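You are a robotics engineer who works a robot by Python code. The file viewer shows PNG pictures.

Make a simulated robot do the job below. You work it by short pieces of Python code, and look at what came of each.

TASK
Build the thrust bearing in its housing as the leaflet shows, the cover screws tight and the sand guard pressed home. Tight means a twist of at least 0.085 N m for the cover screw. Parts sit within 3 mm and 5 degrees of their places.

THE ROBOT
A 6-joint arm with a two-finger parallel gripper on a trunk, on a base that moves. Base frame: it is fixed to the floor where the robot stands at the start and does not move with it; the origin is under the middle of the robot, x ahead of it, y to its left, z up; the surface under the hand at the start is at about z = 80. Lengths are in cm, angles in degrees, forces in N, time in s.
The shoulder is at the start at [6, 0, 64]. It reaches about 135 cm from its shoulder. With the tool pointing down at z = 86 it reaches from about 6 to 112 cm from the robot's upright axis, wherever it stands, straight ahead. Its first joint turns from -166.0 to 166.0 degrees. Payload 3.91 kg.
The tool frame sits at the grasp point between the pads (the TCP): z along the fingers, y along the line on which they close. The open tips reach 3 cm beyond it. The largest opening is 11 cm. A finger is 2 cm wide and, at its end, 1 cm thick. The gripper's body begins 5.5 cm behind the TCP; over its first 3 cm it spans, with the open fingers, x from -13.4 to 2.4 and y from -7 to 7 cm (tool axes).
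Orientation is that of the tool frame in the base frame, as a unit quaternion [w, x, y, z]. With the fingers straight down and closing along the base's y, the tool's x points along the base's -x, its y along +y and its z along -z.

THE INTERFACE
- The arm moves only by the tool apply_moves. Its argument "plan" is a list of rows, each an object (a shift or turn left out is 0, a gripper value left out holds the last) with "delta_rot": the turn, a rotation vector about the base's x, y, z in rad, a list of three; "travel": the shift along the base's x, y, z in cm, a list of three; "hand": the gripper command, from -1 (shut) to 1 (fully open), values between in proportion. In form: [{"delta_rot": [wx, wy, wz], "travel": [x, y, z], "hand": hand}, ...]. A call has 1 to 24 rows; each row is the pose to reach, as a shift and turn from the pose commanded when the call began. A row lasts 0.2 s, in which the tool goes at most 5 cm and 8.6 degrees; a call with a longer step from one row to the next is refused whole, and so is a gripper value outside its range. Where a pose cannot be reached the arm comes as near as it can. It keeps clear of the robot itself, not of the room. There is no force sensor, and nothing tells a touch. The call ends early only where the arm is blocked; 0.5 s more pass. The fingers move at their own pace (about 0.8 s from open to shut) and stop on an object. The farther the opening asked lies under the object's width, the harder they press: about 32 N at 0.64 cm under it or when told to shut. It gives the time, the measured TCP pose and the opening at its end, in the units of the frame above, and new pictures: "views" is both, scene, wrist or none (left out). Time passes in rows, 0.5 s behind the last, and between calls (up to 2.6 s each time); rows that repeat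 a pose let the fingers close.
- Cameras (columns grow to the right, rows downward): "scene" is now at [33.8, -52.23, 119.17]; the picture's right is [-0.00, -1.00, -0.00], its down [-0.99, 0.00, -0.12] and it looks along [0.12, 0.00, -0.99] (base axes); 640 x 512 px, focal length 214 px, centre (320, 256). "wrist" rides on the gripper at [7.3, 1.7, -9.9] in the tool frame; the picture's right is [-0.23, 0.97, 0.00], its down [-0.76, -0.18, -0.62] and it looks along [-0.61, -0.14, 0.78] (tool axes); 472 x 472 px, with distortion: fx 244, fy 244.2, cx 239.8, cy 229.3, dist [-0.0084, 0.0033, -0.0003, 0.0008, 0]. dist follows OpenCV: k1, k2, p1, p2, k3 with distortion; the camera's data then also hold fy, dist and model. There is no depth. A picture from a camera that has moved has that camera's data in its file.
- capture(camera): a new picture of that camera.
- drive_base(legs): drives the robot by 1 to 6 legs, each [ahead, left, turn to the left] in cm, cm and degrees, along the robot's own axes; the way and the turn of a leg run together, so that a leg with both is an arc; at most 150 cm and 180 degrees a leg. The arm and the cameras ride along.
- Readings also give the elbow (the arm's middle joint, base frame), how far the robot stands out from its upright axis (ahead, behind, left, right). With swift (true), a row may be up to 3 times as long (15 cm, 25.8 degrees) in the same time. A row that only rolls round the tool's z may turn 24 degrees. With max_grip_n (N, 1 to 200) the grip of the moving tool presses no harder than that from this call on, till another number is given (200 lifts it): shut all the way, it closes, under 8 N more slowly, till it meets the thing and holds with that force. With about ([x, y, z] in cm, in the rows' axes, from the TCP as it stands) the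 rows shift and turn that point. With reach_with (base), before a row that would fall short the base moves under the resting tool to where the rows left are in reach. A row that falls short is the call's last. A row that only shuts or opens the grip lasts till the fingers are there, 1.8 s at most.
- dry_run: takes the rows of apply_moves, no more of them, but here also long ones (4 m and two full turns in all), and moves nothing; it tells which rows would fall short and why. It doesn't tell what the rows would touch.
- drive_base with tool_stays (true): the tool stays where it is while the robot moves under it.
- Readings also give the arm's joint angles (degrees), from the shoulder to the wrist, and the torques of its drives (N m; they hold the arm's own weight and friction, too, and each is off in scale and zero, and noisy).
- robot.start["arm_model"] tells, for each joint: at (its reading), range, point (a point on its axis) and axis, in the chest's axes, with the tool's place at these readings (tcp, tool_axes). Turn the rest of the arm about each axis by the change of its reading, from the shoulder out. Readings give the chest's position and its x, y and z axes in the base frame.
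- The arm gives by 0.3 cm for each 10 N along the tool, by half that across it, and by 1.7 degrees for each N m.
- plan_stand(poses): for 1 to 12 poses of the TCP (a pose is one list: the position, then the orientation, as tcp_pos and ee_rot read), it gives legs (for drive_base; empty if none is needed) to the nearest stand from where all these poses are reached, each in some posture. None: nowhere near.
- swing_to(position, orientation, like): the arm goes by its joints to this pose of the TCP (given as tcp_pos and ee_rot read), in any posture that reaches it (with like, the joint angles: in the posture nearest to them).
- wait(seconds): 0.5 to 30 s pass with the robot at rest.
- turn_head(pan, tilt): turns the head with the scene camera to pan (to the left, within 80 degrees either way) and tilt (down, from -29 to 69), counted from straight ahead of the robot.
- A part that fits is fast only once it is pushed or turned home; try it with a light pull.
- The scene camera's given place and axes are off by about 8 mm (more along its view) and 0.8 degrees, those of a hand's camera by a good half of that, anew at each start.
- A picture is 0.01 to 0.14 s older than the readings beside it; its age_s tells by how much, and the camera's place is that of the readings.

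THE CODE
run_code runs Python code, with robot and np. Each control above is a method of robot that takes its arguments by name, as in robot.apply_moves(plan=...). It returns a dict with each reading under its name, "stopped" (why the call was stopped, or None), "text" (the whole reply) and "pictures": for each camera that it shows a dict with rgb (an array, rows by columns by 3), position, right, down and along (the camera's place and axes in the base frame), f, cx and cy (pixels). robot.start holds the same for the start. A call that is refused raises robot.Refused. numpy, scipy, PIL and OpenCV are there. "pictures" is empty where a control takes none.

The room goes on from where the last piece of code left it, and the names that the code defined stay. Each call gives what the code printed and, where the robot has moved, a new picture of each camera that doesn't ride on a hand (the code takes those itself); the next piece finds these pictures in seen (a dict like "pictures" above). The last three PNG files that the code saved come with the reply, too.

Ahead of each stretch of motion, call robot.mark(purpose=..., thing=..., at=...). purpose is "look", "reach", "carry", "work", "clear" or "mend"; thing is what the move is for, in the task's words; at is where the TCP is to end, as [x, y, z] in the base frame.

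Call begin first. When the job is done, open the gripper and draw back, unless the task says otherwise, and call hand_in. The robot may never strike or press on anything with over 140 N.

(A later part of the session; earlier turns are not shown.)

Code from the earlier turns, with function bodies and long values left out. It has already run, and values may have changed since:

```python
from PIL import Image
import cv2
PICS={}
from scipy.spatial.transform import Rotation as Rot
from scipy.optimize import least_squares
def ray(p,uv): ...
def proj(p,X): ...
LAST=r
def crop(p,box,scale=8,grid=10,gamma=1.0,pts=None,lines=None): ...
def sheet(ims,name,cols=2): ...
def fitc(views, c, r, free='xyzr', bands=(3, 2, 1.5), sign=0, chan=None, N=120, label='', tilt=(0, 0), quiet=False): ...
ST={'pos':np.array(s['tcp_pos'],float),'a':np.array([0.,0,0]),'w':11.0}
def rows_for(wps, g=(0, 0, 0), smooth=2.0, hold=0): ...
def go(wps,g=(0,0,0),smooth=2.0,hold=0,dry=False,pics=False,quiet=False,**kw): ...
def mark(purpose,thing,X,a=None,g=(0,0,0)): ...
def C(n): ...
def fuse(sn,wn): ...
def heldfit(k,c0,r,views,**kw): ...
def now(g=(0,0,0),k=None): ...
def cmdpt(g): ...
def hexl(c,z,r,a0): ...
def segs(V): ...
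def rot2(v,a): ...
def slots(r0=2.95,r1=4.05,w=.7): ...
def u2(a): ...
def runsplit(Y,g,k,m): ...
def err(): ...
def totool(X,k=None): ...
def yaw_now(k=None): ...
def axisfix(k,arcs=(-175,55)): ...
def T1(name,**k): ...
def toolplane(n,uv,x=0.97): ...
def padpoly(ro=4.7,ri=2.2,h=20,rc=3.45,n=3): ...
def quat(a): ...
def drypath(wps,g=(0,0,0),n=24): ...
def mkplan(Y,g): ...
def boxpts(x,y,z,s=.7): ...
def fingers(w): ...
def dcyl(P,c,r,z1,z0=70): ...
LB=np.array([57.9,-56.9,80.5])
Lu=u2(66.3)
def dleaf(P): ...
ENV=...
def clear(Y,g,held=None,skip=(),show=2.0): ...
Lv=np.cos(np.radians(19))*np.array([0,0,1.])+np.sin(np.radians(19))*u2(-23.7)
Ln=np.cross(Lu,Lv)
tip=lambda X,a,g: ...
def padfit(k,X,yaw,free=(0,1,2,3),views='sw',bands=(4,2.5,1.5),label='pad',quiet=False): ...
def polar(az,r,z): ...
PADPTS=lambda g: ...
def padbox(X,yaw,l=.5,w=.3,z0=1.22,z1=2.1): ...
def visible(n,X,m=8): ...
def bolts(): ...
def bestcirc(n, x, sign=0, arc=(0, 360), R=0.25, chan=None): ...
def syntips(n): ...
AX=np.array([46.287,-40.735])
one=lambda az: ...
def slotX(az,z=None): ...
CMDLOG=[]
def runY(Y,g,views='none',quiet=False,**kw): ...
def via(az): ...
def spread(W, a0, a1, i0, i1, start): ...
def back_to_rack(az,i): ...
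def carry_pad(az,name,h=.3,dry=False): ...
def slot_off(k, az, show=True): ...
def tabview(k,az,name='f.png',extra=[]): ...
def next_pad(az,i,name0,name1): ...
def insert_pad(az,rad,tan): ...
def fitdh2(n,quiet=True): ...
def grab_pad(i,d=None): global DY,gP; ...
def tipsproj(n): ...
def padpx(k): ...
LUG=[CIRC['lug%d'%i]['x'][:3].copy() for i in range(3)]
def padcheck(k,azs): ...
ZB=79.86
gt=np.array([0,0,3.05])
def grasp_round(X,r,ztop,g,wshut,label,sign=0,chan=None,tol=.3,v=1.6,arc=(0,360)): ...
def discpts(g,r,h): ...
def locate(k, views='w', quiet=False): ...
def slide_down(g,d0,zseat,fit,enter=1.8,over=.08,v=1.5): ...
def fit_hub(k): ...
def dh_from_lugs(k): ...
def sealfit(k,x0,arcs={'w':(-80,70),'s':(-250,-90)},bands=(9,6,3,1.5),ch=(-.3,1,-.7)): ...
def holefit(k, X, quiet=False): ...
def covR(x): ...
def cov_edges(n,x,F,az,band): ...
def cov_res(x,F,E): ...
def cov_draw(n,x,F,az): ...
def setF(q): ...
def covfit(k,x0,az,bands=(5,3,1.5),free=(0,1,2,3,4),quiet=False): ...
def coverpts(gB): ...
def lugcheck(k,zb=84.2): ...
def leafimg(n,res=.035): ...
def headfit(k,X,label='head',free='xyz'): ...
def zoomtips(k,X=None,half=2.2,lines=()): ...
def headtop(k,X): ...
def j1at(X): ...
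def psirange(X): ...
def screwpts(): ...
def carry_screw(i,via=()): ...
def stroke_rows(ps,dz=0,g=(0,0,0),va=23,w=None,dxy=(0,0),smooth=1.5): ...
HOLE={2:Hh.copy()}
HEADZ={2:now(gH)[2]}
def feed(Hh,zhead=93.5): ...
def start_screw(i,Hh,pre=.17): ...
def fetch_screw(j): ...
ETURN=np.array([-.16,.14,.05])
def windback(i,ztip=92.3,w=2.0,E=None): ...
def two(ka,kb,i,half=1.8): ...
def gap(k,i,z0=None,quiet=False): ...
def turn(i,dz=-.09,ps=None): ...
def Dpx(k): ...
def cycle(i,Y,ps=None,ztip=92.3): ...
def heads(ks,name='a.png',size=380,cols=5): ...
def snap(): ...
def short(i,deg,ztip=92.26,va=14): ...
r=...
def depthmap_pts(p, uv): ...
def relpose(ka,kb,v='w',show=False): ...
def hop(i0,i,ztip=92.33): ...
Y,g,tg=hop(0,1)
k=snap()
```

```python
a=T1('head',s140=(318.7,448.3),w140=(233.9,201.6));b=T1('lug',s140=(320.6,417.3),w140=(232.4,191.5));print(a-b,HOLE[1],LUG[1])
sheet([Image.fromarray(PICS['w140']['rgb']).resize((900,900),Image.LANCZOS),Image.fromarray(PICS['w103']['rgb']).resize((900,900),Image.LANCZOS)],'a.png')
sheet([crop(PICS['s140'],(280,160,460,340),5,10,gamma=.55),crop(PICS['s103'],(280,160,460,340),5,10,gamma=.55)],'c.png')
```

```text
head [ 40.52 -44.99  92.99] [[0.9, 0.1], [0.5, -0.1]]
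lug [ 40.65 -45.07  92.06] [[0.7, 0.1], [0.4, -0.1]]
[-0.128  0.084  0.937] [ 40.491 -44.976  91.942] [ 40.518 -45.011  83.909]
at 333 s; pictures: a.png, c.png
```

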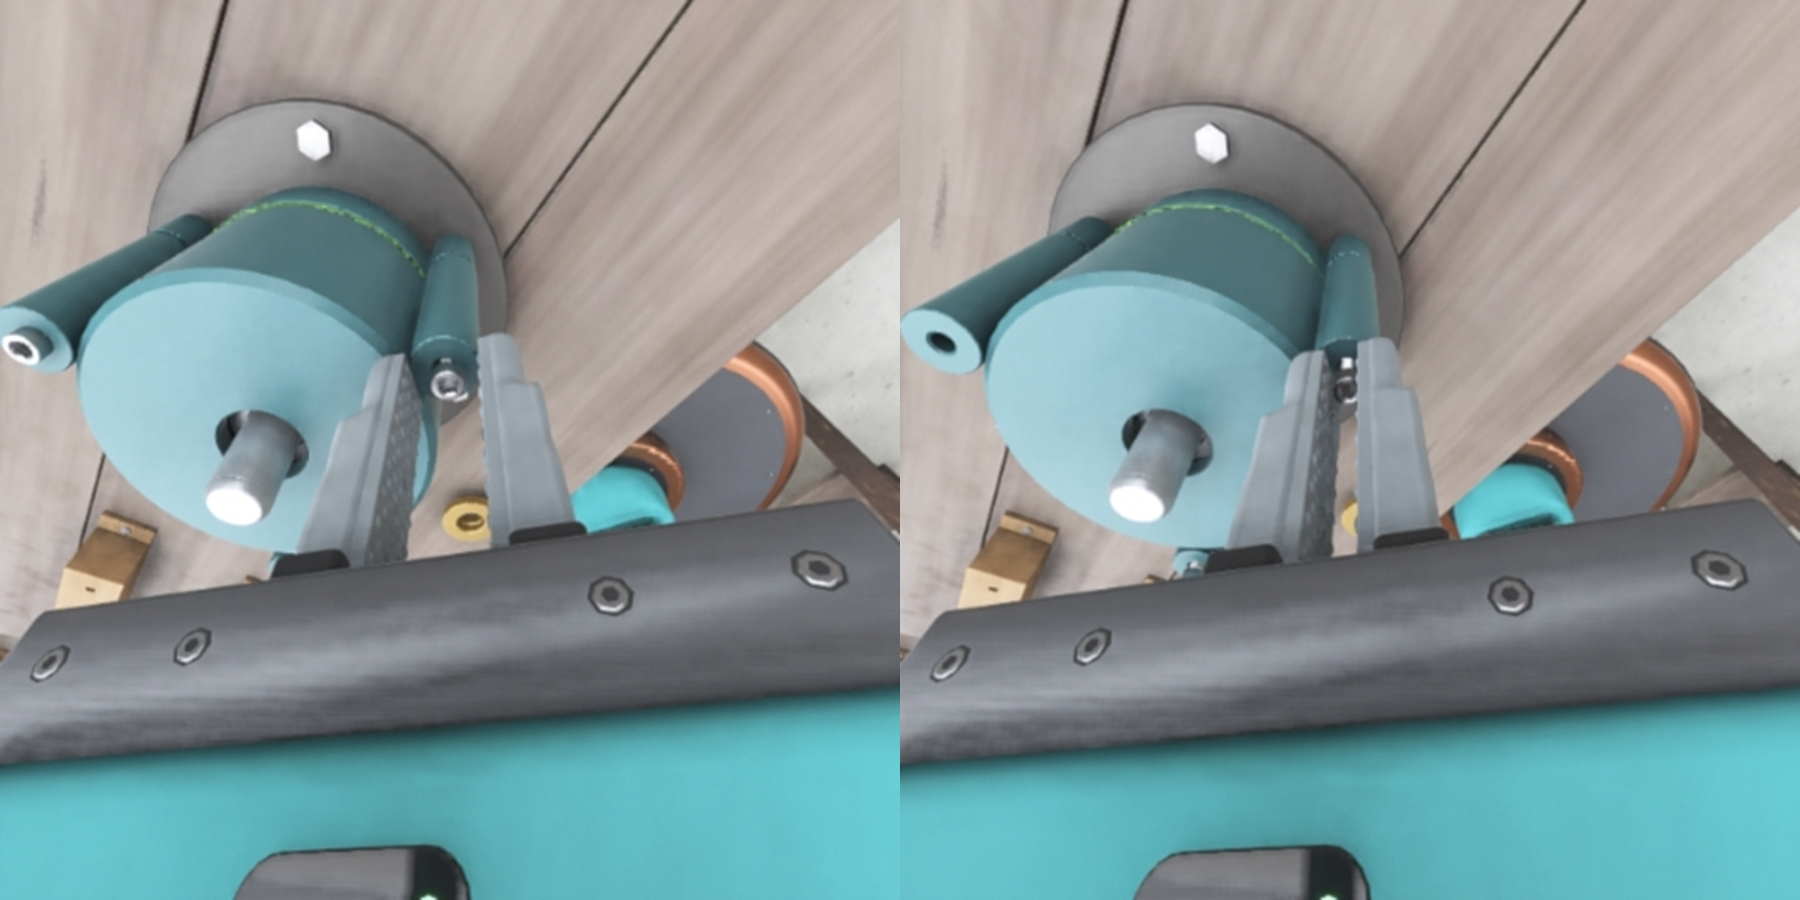

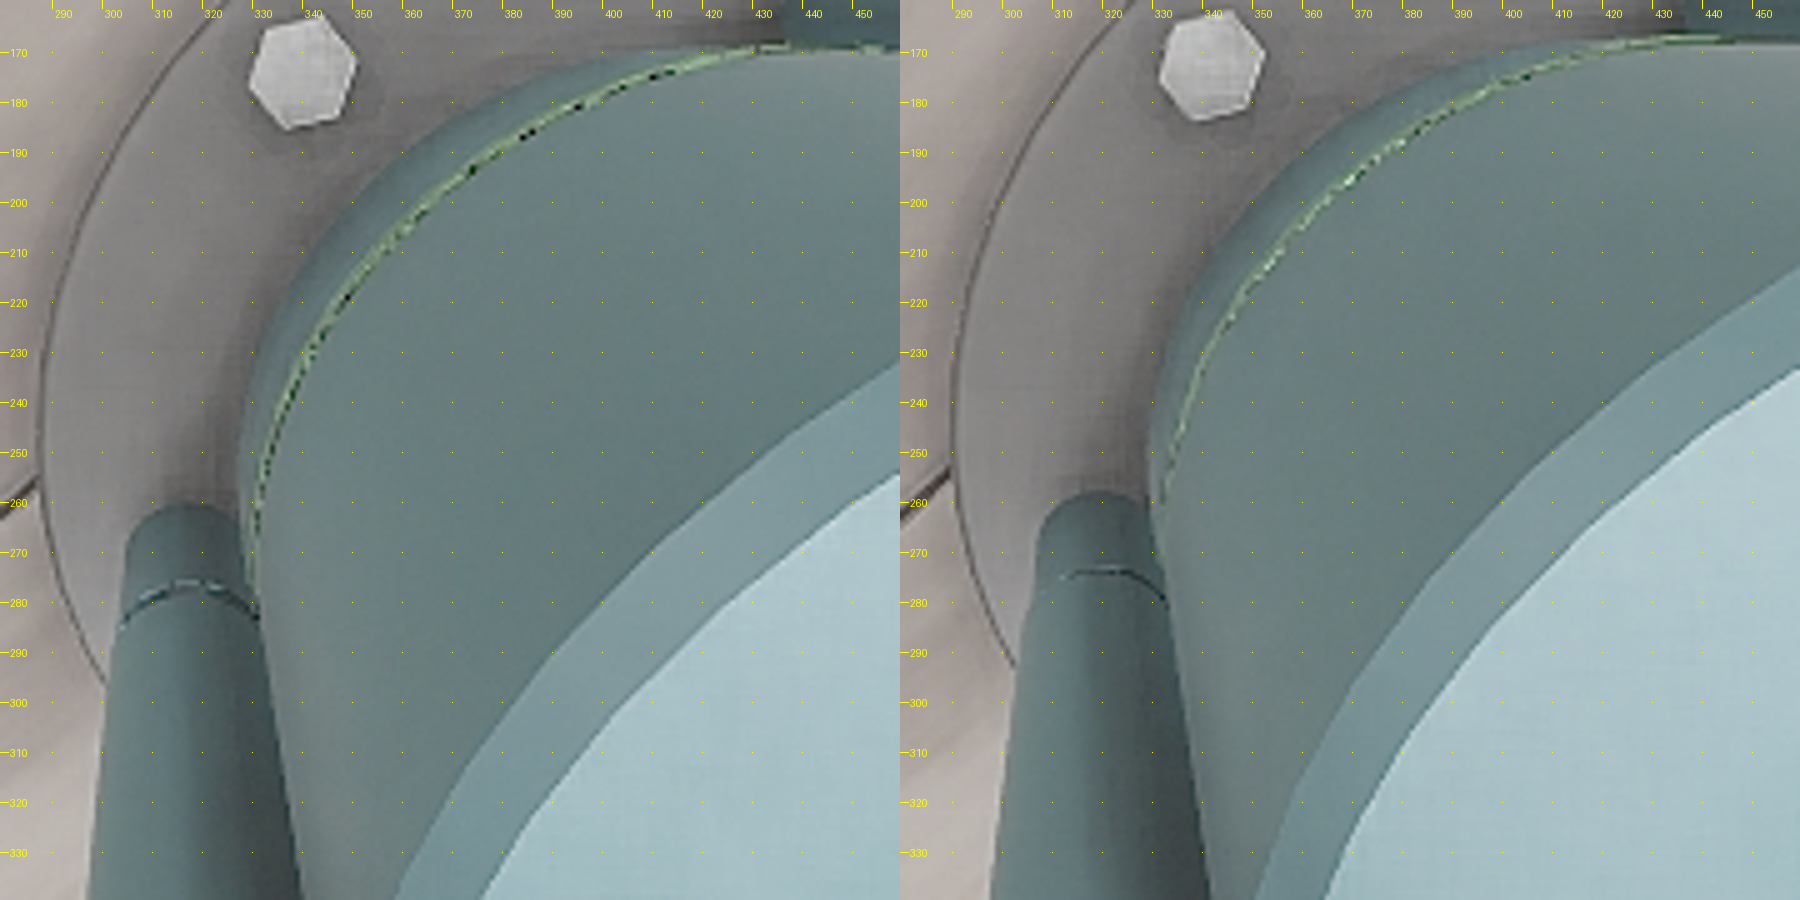

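```python
HOLE[1]=np.array([40.50,-44.99,92.03]);HEADZ[1]=93.0
mark('work','cover screw',ST['pos']-[0,0,.1])
KS=[k];kc,kd=turn(1)
Y0,Y,g=windback(1,92.32);runY(Y0,g,quiet=True);ka=snap();a,b=gap(ka,1,HEADZ[1]-.09);HEADZ[1]=a[2];print('   D %.1f'%np.diff(Dpx(ka))[0]);KS.append(ka)
for _ in range(2):
    Y,ks=cycle(1,Y,ztip=92.32);KS.append(ks[-1])
heads([106]+KS)
```

```text
t 338.3 tcp [40.49, -44.92, 95.33] ang [141.1   -0.29  -0.14] w 0.91 | err [-0.16  0.2   0.09] [ 0.29  0.14 -0.34] stop None
   j [52.6, -2.3, 0.0, 105.2, 0.0, 77.4, 166.4] tq [1.35, -23.76, 0.27, -16.57, 0.75, -1.2, -0.26]
width 0.91 -> 0.91 sank -0.103
143 head top 93.004 lug top 91.876  diff 1.127 head in tool [0.07 0.1  2.37] tips over lug 0.45
   D 37.8
t 347.1 tcp [40.52, -44.88, 95.33] ang [141.21  -0.18   0.18] w 0.85 | err [-0.14  0.25  0.1 ] [-0.03  0.25 -0.24] stop None
   j [52.5, -2.4, 0.0, 105.3, -0.2, 77.1, 166.4] tq [0.27, -24.2, -0.2, -15.77, 0.47, 0.26, -0.31]
width 0.85 -> 0.85 sank -0.026
147 head top 92.891 lug top 91.776  diff 1.116 head in tool [ 0.01 -0.04  2.48] tips over lug 0.54
   D [397.2 431.8] 34.6
t 356.2 tcp [40.7, -45.02, 95.33] ang [141.21  -0.48  -0.32] w 0.83 | err [0.04 0.11 0.1 ] [ 0.55  0.17 -0.24] stop None
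   j [52.7, -2.2, 0.0, 105.1, 0.2, 77.5, 166.1] tq [2.7, -23.94, -0.31, -15.44, -0.02, -0.43, -0.23]
width 0.91 -> 0.83 sank 0.002
151 head top 92.810 lug top 91.744  diff 1.066 head in tool [ 0.04 -0.02  2.55] tips over lug 0.57
   D [397.4 429.9] 32.4
at 357 s; pictures: scene, a.png
```

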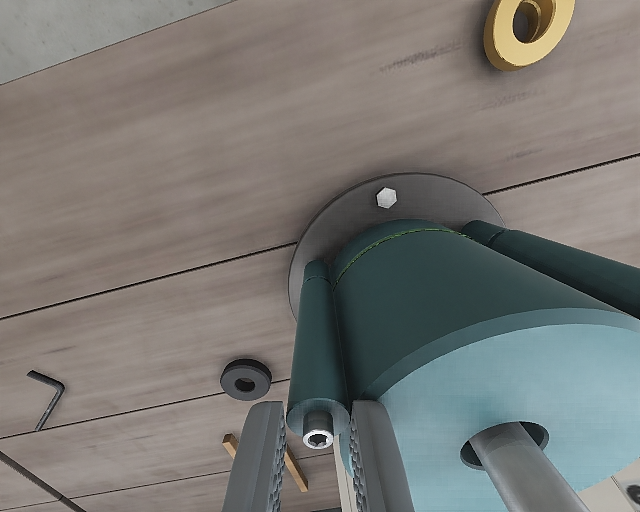

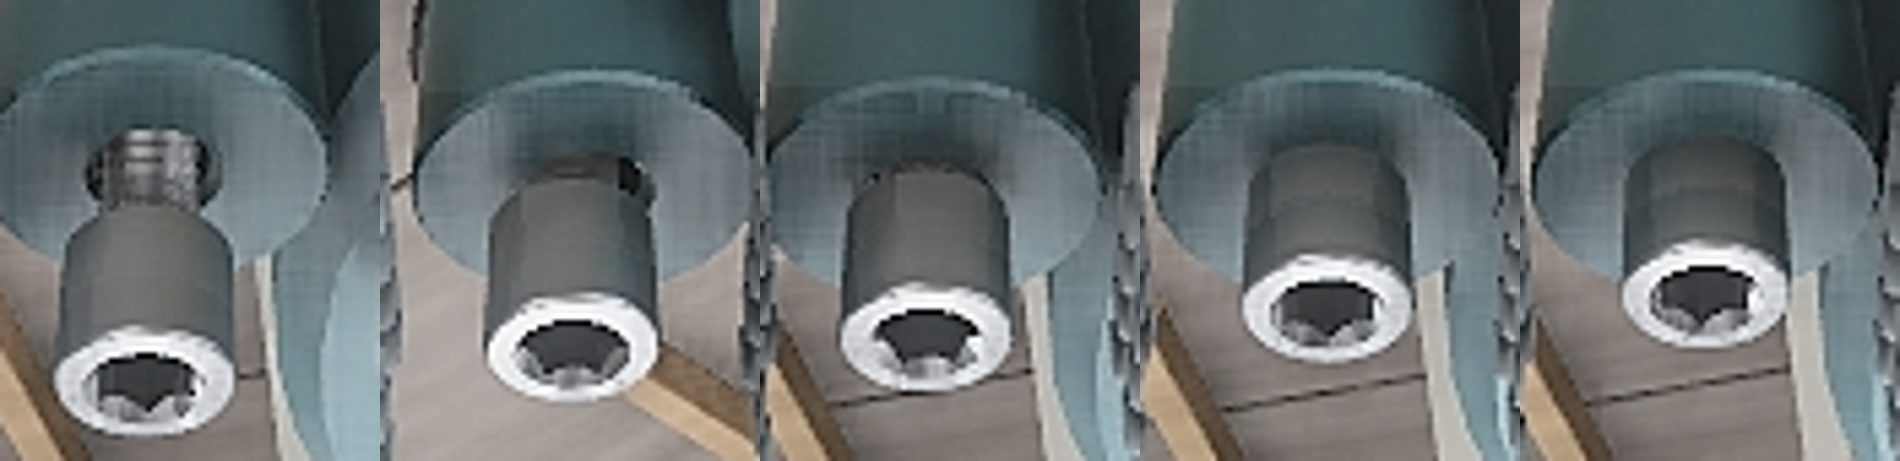

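```python
print(now(k=106),yaw_now(106),now(k=151),yaw_now(151))
def overlay(na,nb,box,sc):
    A=cv2.cvtColor(PICS[na]['rgb'],cv2.COLOR_RGB2GRAY);B=cv2.cvtColor(PICS[nb]['rgb'],cv2.COLOR_RGB2GRAY);A=(A*(B.mean()/A.mean())).clip(0,255).astype(np.uint8)
    return Image.fromarray(np.dstack([A,B,B])).crop(box).resize((int((box[2]-box[0])*sc),int((box[3]-box[1])*sc)),Image.BICUBIC)
sheet([crop(PICS['s106'],(280,180,480,380),4.7,10,gamma=.55),crop(PICS['s151'],(280,180,480,380),4.7,10,gamma=.55)],'c.png')
sheet([crop(PICS['w106'],(0,40,300,300),3.2,20),crop(PICS['w151'],(0,40,300,300),3.2,20)],'a.png')
def covtop(k,quiet=False):
    x=fitc(['w%d'%k,'s%d'%k],np.r_[AX,92.05],5.87,free='xyzab',sign=-1,bands=(6,3,1.5),label='top rim %d'%k,N=240);return x
for kk in (101,103,106,109,140,151): x=covtop(kk);print('    ',x[:2]-AX)
```

```text
[ 40.651 -44.864  95.156] [141.486   0.138   0.241] [ 40.538 -45.     95.361] [141.623  -0.015  -0.277]
top rim 101 c [ 46.471 -40.834  91.95 ] r 5.870 ('tilt', array([ 0.435, -0.502])) n 438 inl 0.60 med 0.30
     [ 0.184 -0.099]
top rim 103 c [ 46.281 -40.671  92.083] r 5.870 ('tilt', array([-0.187,  0.927])) n 302 inl 0.64 med 0.37
     [-0.006  0.064]
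top rim 106 c [ 46.431 -40.768  92.   ] r 5.870 ('tilt', array([ 0.692, -0.095])) n 223 inl 0.54 med 0.38
     [ 0.144 -0.033]
top rim 109 c [ 46.437 -40.807  91.869] r 5.870 ('tilt', array([1.357, 0.202])) n 411 inl 0.56 med 0.36
     [ 0.15  -0.072]
top rim 140 c [ 46.12  -40.753  92.098] r 5.870 ('tilt', array([ 0.506, -1.253])) n 282 inl 0.46 med 0.63
     [-0.167 -0.018]
top rim 151 c [ 46.469 -40.551  91.867] r 5.870 ('tilt', array([ 1.086, -0.446])) n 250 inl 0.62 med 0.35
     [0.182 0.184]
at 357 s; pictures: c.png, a.png
```

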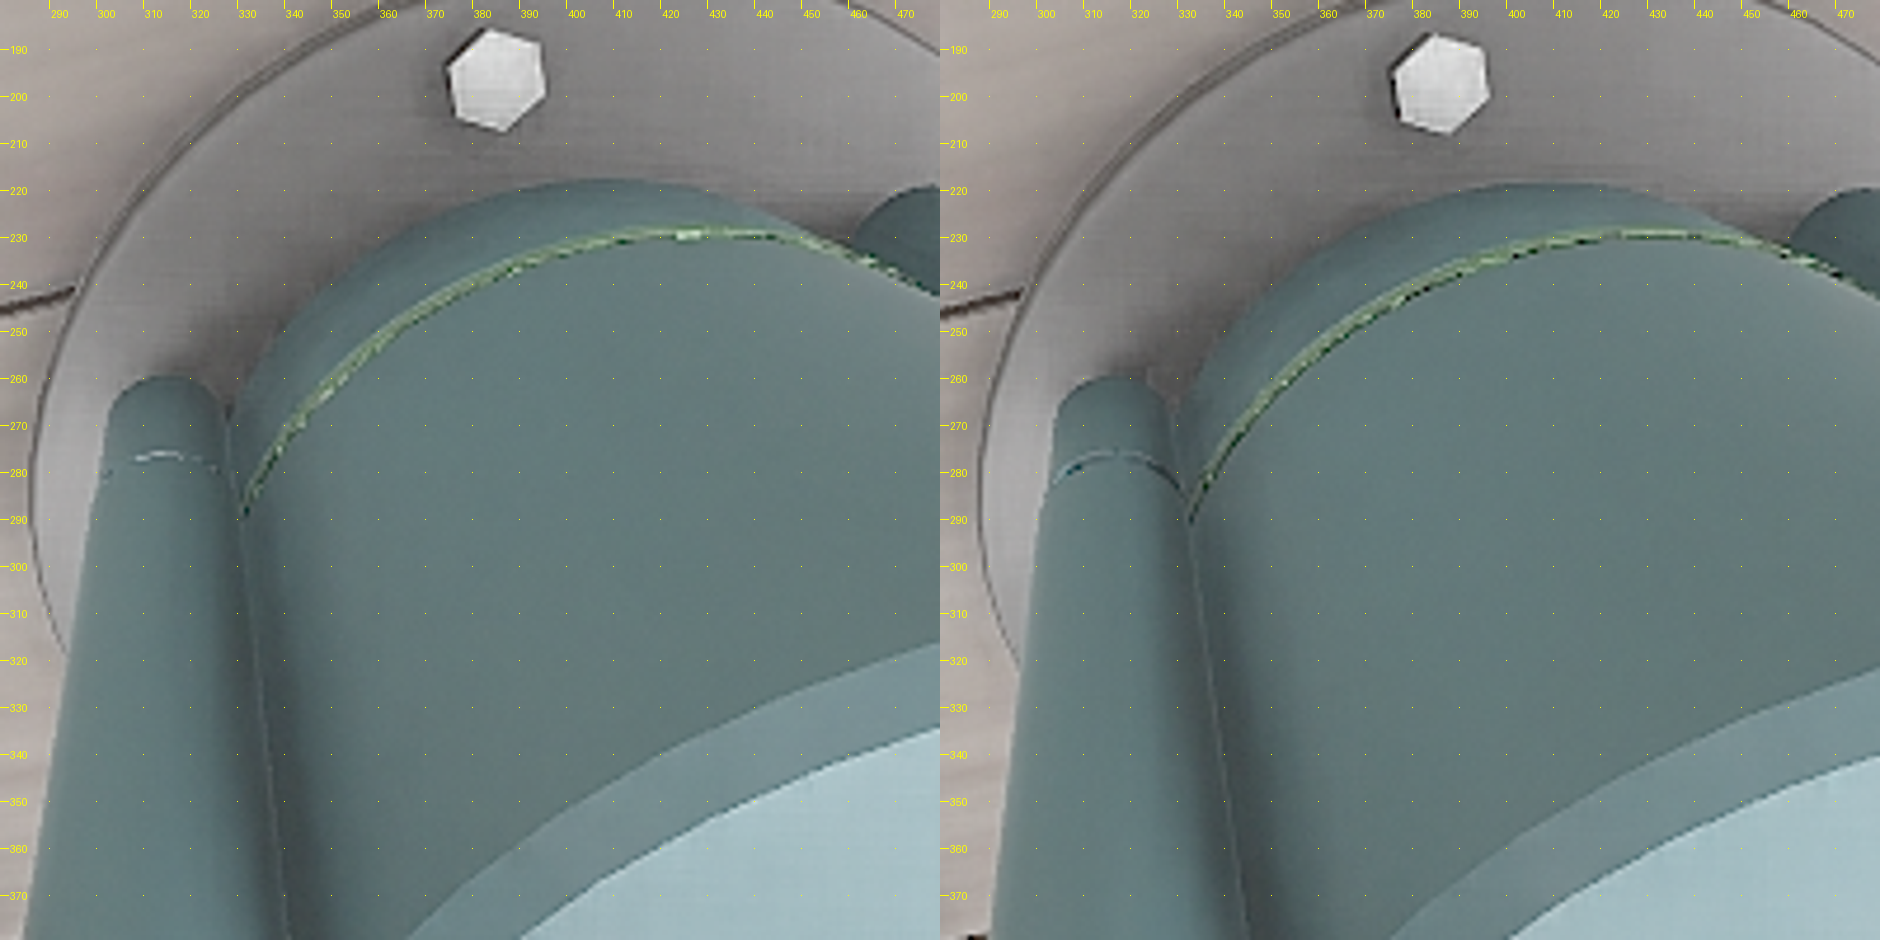

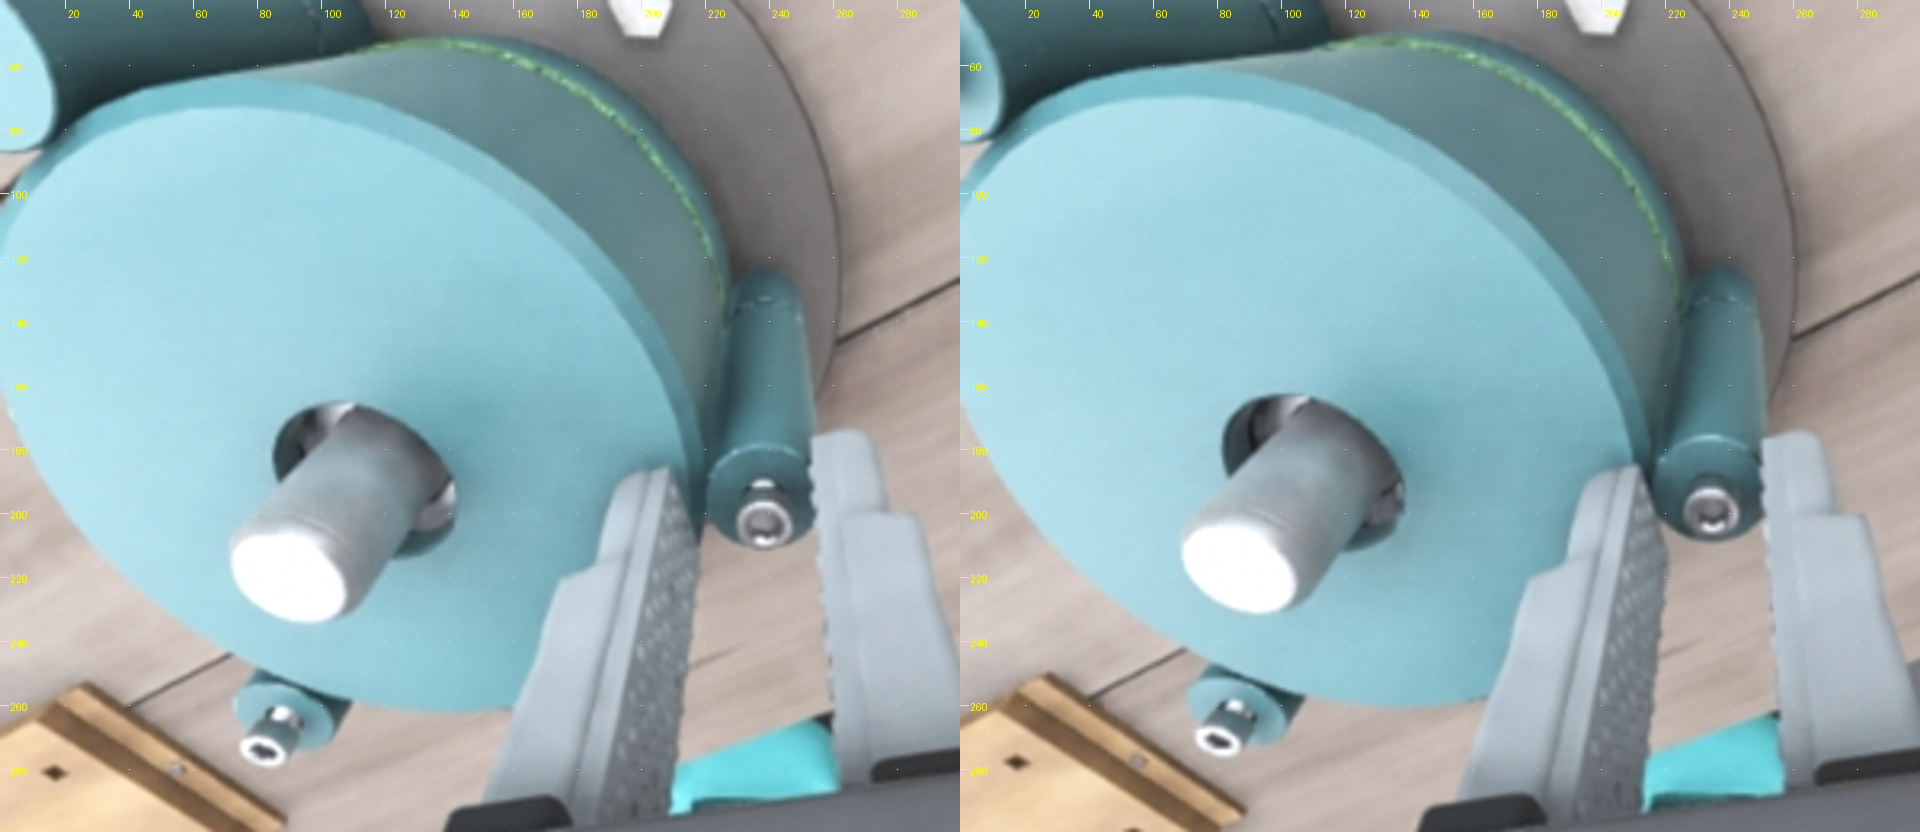

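```python
HEADZ[1]=92.8
def hop(i0,i,p1=None,ztip=92.3,va=21):
    g=np.zeros(3);a0=np.degrees(np.arctan2(*(HOLE[i0][:2]-AX)[::-1]));a1=np.degrees(np.arctan2(*(HOLE[i][:2]-AX)[::-1]));a1=a0+(a1-a0+180)%360-180
    p0=ST['a'][0];p1=psirange(LUG[i])[0] if p1 is None else p1;tg=np.r_[HOLE[i][:2],ztip+3.05]-ETURN;P=lambda f:[p0+(p1-p0)*f,0];zt=97.2
    W=[dict(p=np.r_[ST['pos'][:2],zt-.4],a=P(.1),va=va,v=1.2),dict(p=polar(a0+(a1-a0)*.33,6.6,zt),a=P(.36),va=va,v=3),dict(p=polar(a0+(a1-a0)*.67,6.6,zt),a=P(.62),va=va,v=3),dict(p=np.r_[tg[:2],zt-.2],a=P(.88),va=va,v=2.5),dict(p=tg,a=P(1),va=va,v=.7)]
    Y,g=rows_for(W,g,1.5);clear(Y,g,show=3);return Y,g,tg
Y,g,tg=hop(1,0,psirange(LUG[0])[1],ztip=92.28)
mark('mend','cover screw',tg,[psirange(LUG[0])[1],0]);runY(Y,g);k=snap();print(now(gt)-HOLE[0],'D',np.diff(Dpx(k)));kM=k
sheet([crop(PICS['s%d'%kk],(284,385,354,460),8,0,gamma=.7) for kk in (139,k)],'a.png',2)
```

```text
11 rows; near: {('fing', 'shaft'): (2.89, 3), ('fing', 'cover'): (0.23, 10), ('fing', 'set screws'): (0.43, 9)}
t 359.8 tcp [52.88, -43.64, 95.3] ang [151.04  -0.44   0.11] w 2.05 | err [-0.17  0.15  0.02] [ 0.11  0.44 -0.04] stop None
   j [42.9, 4.7, 0.0, 97.4, -0.2, 78.1, 166.1] tq [1.81, -35.65, -0.52, -16.44, -0.03, 0.0, -0.35]
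[ 0.004 -0.029  0.267] D [31.673]
at 360 s; pictures: scene, a.png
```

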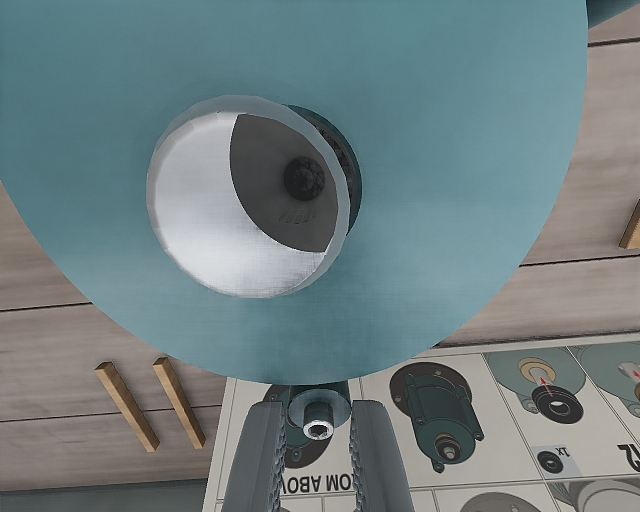

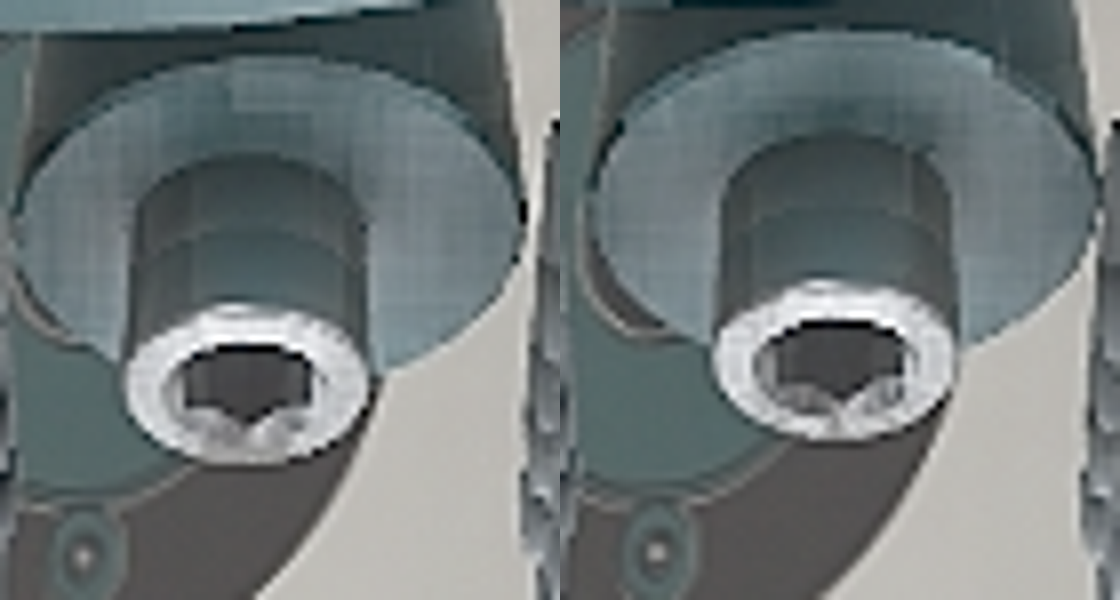

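```python
g=np.zeros(3);mark('work','cover screw',ST['pos'])
runY(np.r_[ST['pos']-[0,0,.06],ST['a'],0.][None],g,quiet=True);k1=snap();t1=np.array(LAST['joint torques']);w1=LAST['width']
go([dict(d=[0,0,.9],v=.35)],smooth=.6);k2=snap();t2=np.array(LAST['joint torques'])
el=np.array(LAST['elbow']);T=np.array(LAST['tcp_pos'])
print('rise',now(k=k2)-now(k=k1),'torques',t2-t1,'force by shoulder %.1f, by elbow %.1f'%(-(t2-t1)[1]/np.hypot(T[0]-6.24,T[1]+.25)*100,-(t2-t1)[3]/np.hypot(*(T-el)[:2])*100),w1,LAST['width'])
sheet([crop(PICS['s%d'%kk],(284,385,354,460),8,0,gamma=.7) for kk in (k1,k2)],'a.png',2)
```

```text
t 362.0 tcp [52.99, -43.71, 96.23] ang [151.04   0.14   0.08] w 0.01 | err [-0.06  0.08  0.11] [-0.14 -0.08 -0.04] stop None
   j [43.0, 4.4, 0.0, 96.8, -0.1, 78.5, 166.0] tq [2.28, -34.95, -0.77, -16.52, 0.04, -0.06, -0.21]
rise [ 0.004 -0.048  0.947] torques [ 1.45 -0.25 -0.74 -0.75 -0.22  0.25  0.02] force by shoulder 0.4, by elbow 1.4 0.83 0.01
at 362 s; pictures: scene, a.png
```

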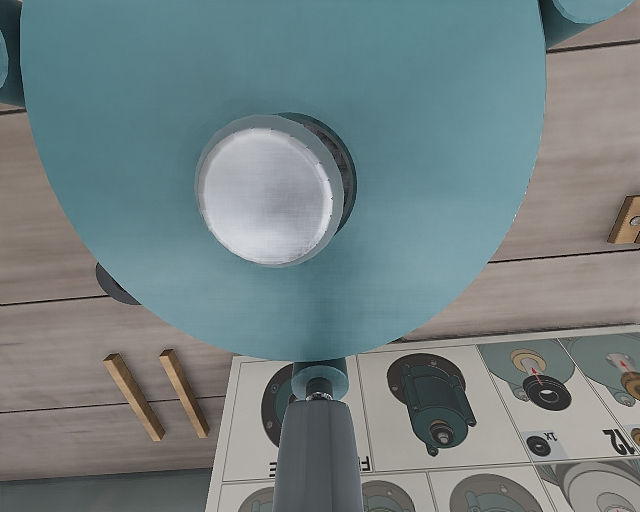

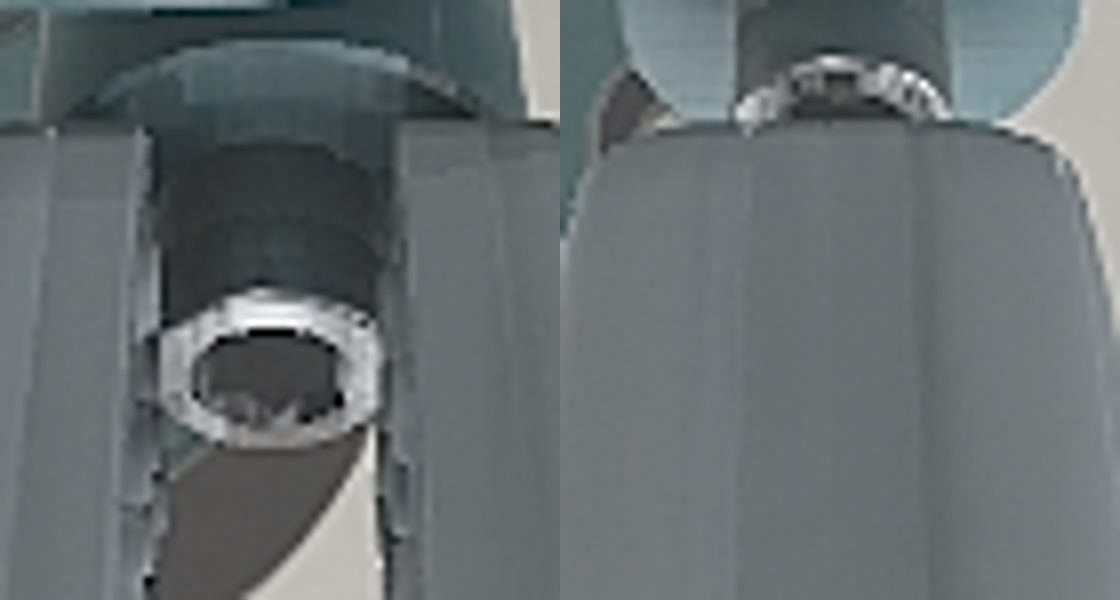

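```python
r=robot.dry_run(plan=[{'travel':[0,0,0]}]);print(r.keys(),r['text'])
r=robot.plan_stand(poses=[LAST['tcp_pos']+LAST['ee_rot']]);print(r.keys(),r['text'])
print(robot.start['text'][:3000])
```

```text
dict_keys(['stopped', 'text', 'every row is in reach', 'pictures']) every row is in reach
dict_keys(['stopped', 'text', 'legs', 'pictures']) legs: []
time_s: 0.0
tcp_pos: [21.59, -52.28, 115.78]
ee_rot: [0.0, 0.0, 1.0, 0.0]
width: 11.01
joint angles: [73.5, -3.6, 0.0, 85.1, 0.0, 98.4, -73.5]
joint torques: [1.87, -24.86, -0.44, -16.72, 0.19, -0.02, -0.28]
elbow: [6.15, -0.72, 123.41]
robot x, y, heading: [-0.19, 0.13, 0.0]
stands out: [35.3, 30.5, 30.5, 59.3]
chest position: [6.17, -0.07, 64.16]
chest axes: [[1.0, 0.0, -0.0012], [0.0, 1.0, 0.0014], [0.0012, -0.0014, 1.0]]
head pan, tilt: [0.3, -7.2]
at 362 s; pictures: scene
```

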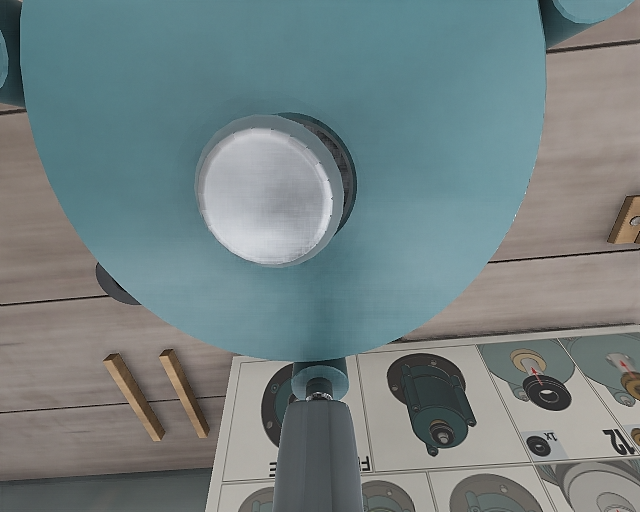

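```python
g=np.zeros(3);pe=psirange(LUG[0])[1]
tg=np.r_[HOLE[0][:2],95.14]-np.array([-.14,.13,.08])
mark('work','cover screw',tg)
runY(np.r_[ST['pos'],ST['a'],2.0][None],g,quiet=True)
go([dict(p=tg,a=[pe+15,0],v=.5)],smooth=1);k0=snap();a,b=gap(k0,0,92.63);print(now(gt))
runY(np.r_[ST['pos'],ST['a'],0.][None],g,quiet=True);k1=snap();print('width',LAST['width'])
Y,g=stroke_rows(pe,0,g,va=2.5,smooth=1);r=runY(Y,g);k2=snap()
tq=[r['joint torques'][6]]+[robot.wait(seconds=.5)['joint torques'][6] for _ in range(5)];print(tq,np.mean(tq));k3=snap()
runY(np.r_[ST['pos'],ST['a'],2.0][None],g,quiet=True);k4=snap();print(LAST['joint torques'][6])
relpose(k2,k3);relpose(k3,k4)
sheet([crop(PICS['s%d'%kk],(284,385,354,460),6.5,0,gamma=.7) for kk in (k0,k1,k2,k4)],'a.png',4)
```

```text
t 364.3 tcp [53.02, -43.67, 95.2] ang [166.45  -0.01  -0.11] w 1.97 | err [-0.01  0.11  0.14] [ 0.11 -0.01  0.36] stop None
   j [43.0, 4.6, 0.0, 97.6, 0.0, 77.8, 150.8] tq [1.33, -34.05, 0.23, -15.72, 0.17, 0.03, -0.24]
155 head top 92.680 lug top 92.117  diff 0.563 head in tool [-0.07  0.02  2.54] tips over lug 0.05
[ 53.005 -43.604  92.166]
width 0.83
t 366.7 tcp [53.01, -43.69, 95.22] ang [151.29  -0.05   0.25] w 0.83 | err [-0.02  0.09  0.16] [-0.19  0.17  0.21] stop None
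   j [42.9, 4.6, 0.0, 97.7, -0.2, 77.6, 166.0] tq [1.04, -33.21, 0.08, -14.24, 0.7, 0.04, -0.29]
[-0.29, -0.29, -0.14, -0.23, -0.32, -0.24] -0.25166666666666665
-0.38
157 158 shift [-0.02 -0.01 -0.01] rot deg [ 0.07 -0.03 -0.18] sd yaw 0.004 n 238 med 0.11
158 159 shift [ 0.07  0.04 -0.02] rot deg [ 0.45 -0.04 -0.02] sd yaw 0.005 n 226 med 0.19
at 370 s; pictures: scene, a.png
```

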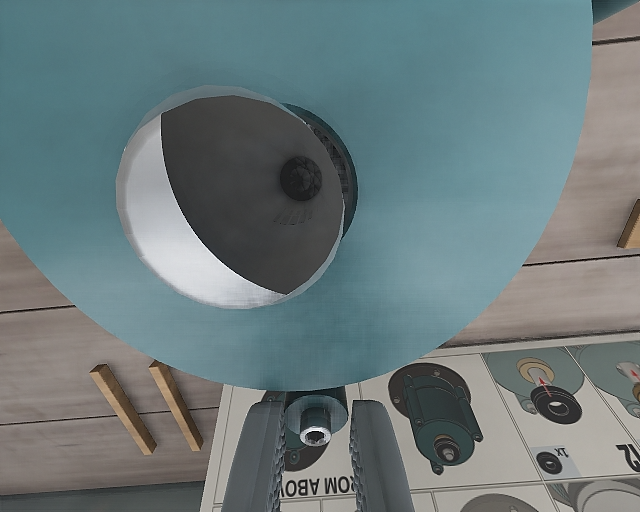

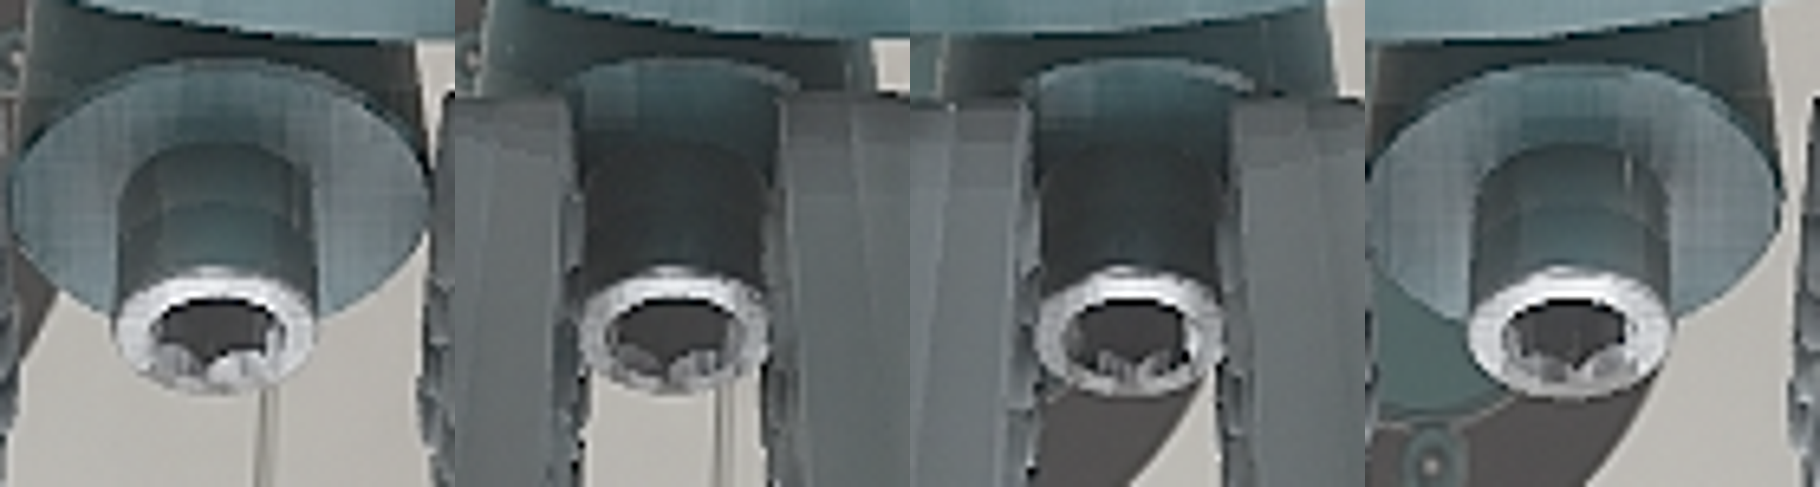

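```python
mark('mend','cover screw',ST['pos'])
runY(np.r_[ST['pos'],ST['a'],0.][None],g,quiet=True);k1=snap();print('width',LAST['width'])
Y,g=stroke_rows(pe+150,.04,g,va=16);r=runY(Y,g);k2=snap()
runY(np.r_[ST['pos']+[0,0,.05],ST['a'],2.0][None],g,quiet=True);k3=snap();print('D',np.diff(Dpx(k3)))
sheet([crop(PICS['s%d'%kk],(284,380,354,460),6.5,0,gamma=.7) for kk in (k4,136,k2,k3)],'a.png',4)
sheet([crop(PICS['w136'],(100,0,400,300),3.1,20),crop(PICS['w%d'%k3],(100,0,400,300),3.1,20)],'c.png');print(now(k=136),now(),yaw_now(136),yaw_now())
```

```text
width 0.83
t 373.5 tcp [52.77, -43.73, 95.27] ang [-59.08   0.24  -0.27] w 0.88 | err [-0.26  0.05  0.17] [ 0.07  0.36 -0.16] stop None
   j [42.9, 4.6, 0.0, 97.6, -0.2, 77.9, 16.4] tq [2.14, -33.69, -0.1, -14.73, 0.11, -0.61, -0.41]
D [49.482]
[ 52.862 -43.565  95.331] [ 52.852 -43.624  95.223] [-59.089   0.079  -0.247] [-58.867   0.085  -0.107]
at 374 s; pictures: scene, a.png, c.png
```

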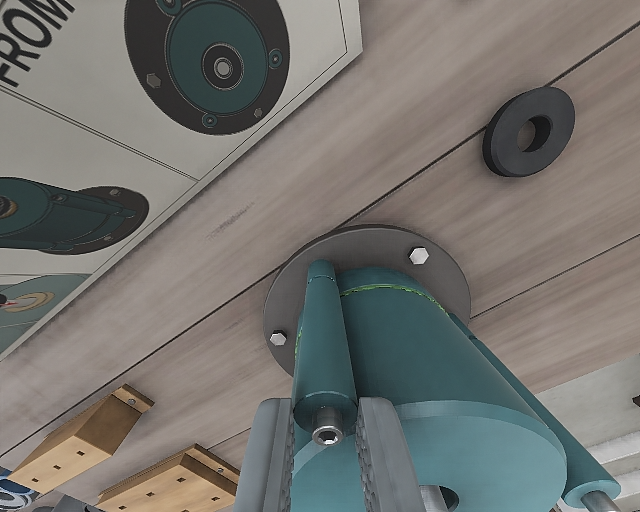

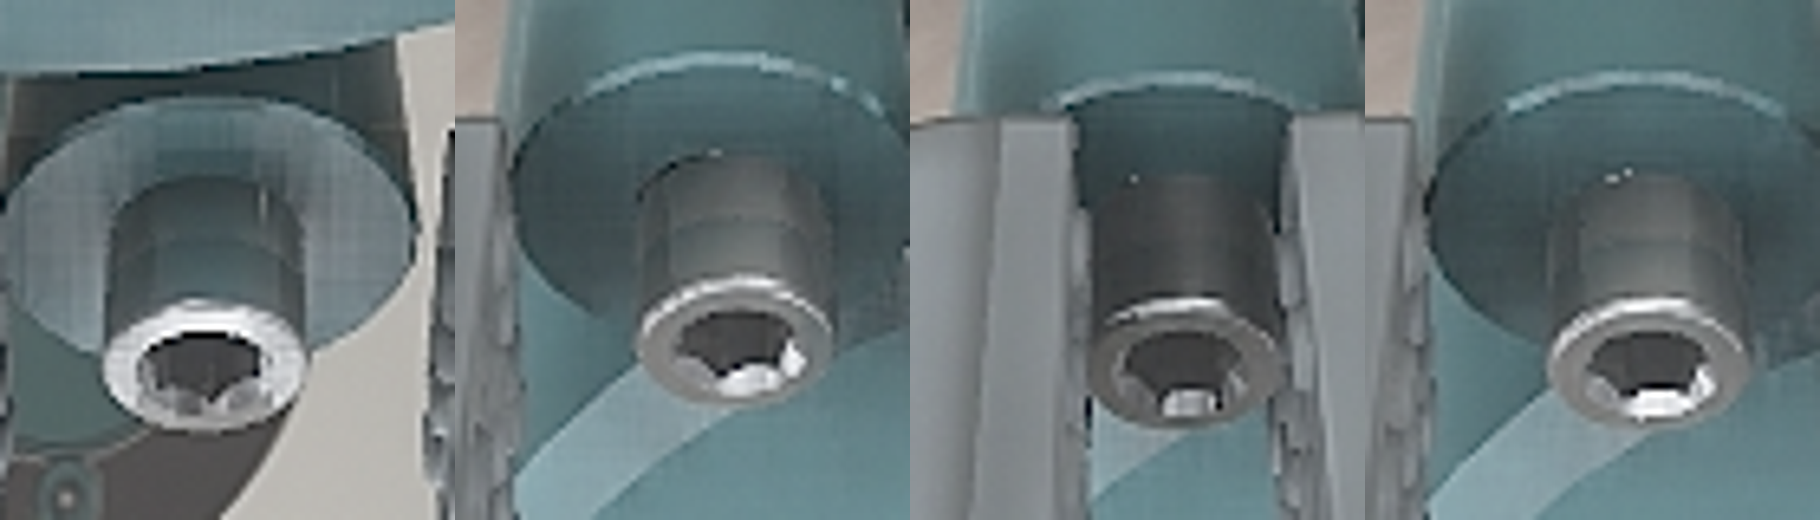

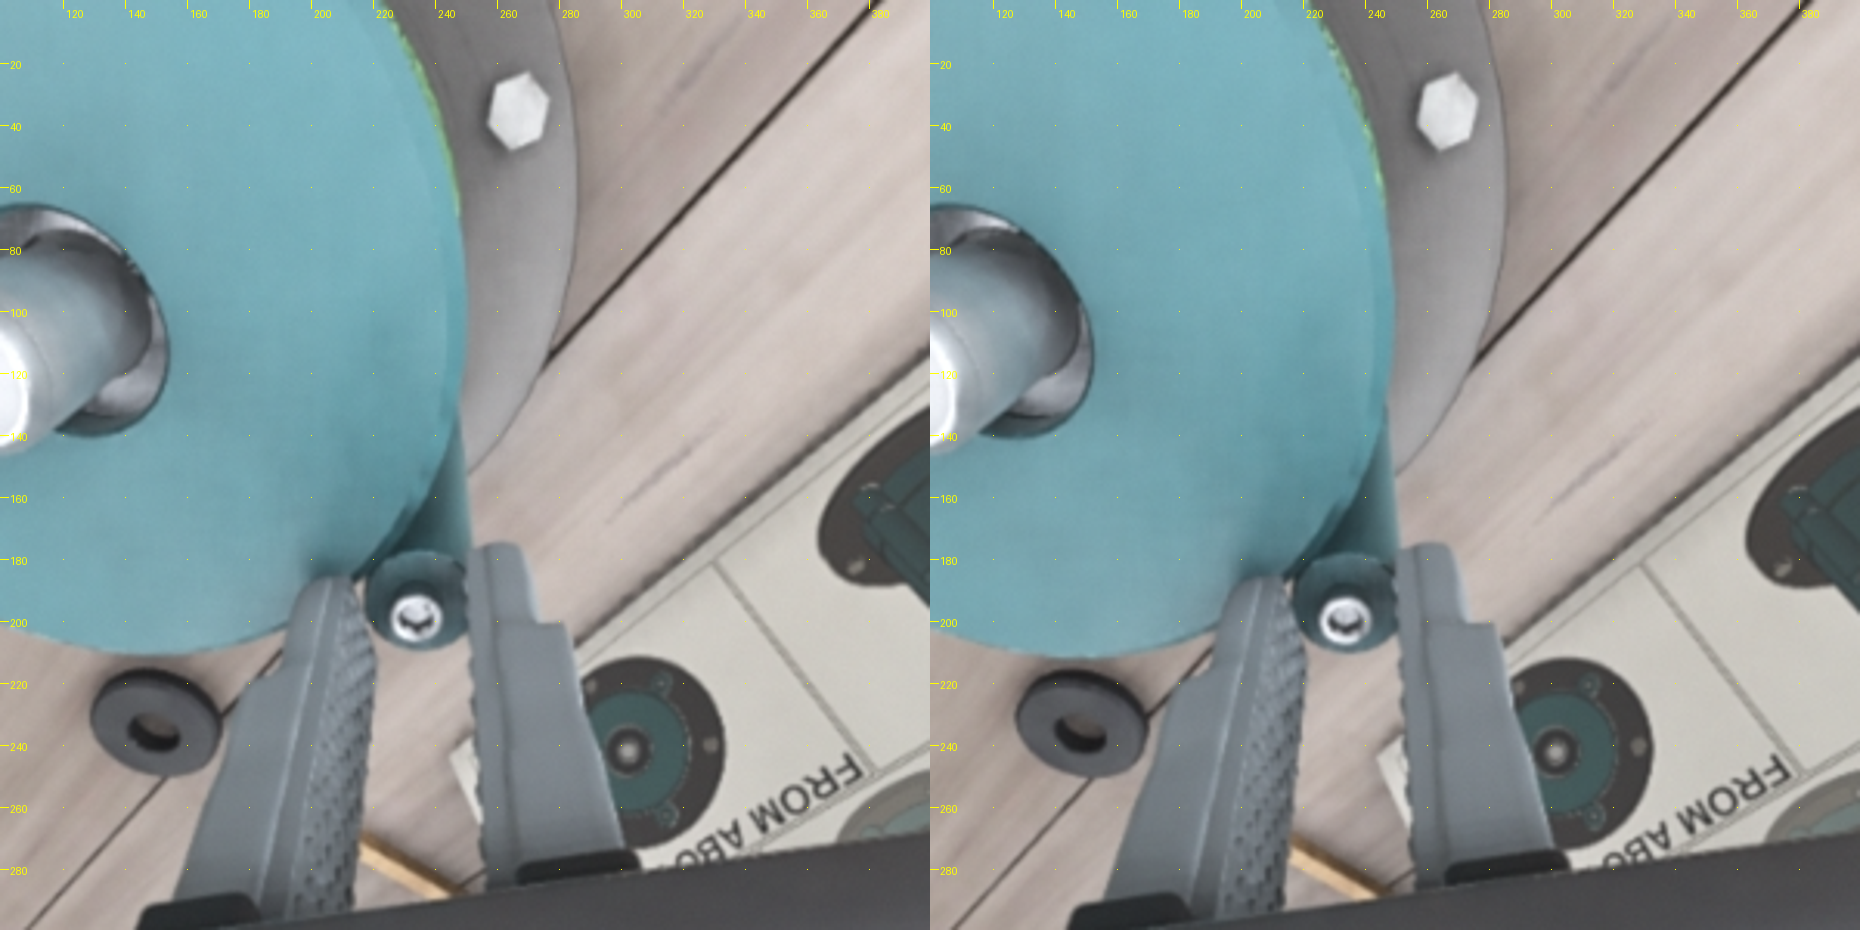

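```python
sheet([Image.fromarray(PICS['w%d'%kk]['rgb']).crop((0,0,472,300)).resize((944,600),Image.LANCZOS) for kk in (112,132,131,139)],'a.png',2)
sheet([Image.fromarray(PICS[n]['rgb']).resize((960,768),Image.LANCZOS) for n in ('s136','s162')],'c.png',2)
```

```text
at 374 s; pictures: a.png, c.png
```

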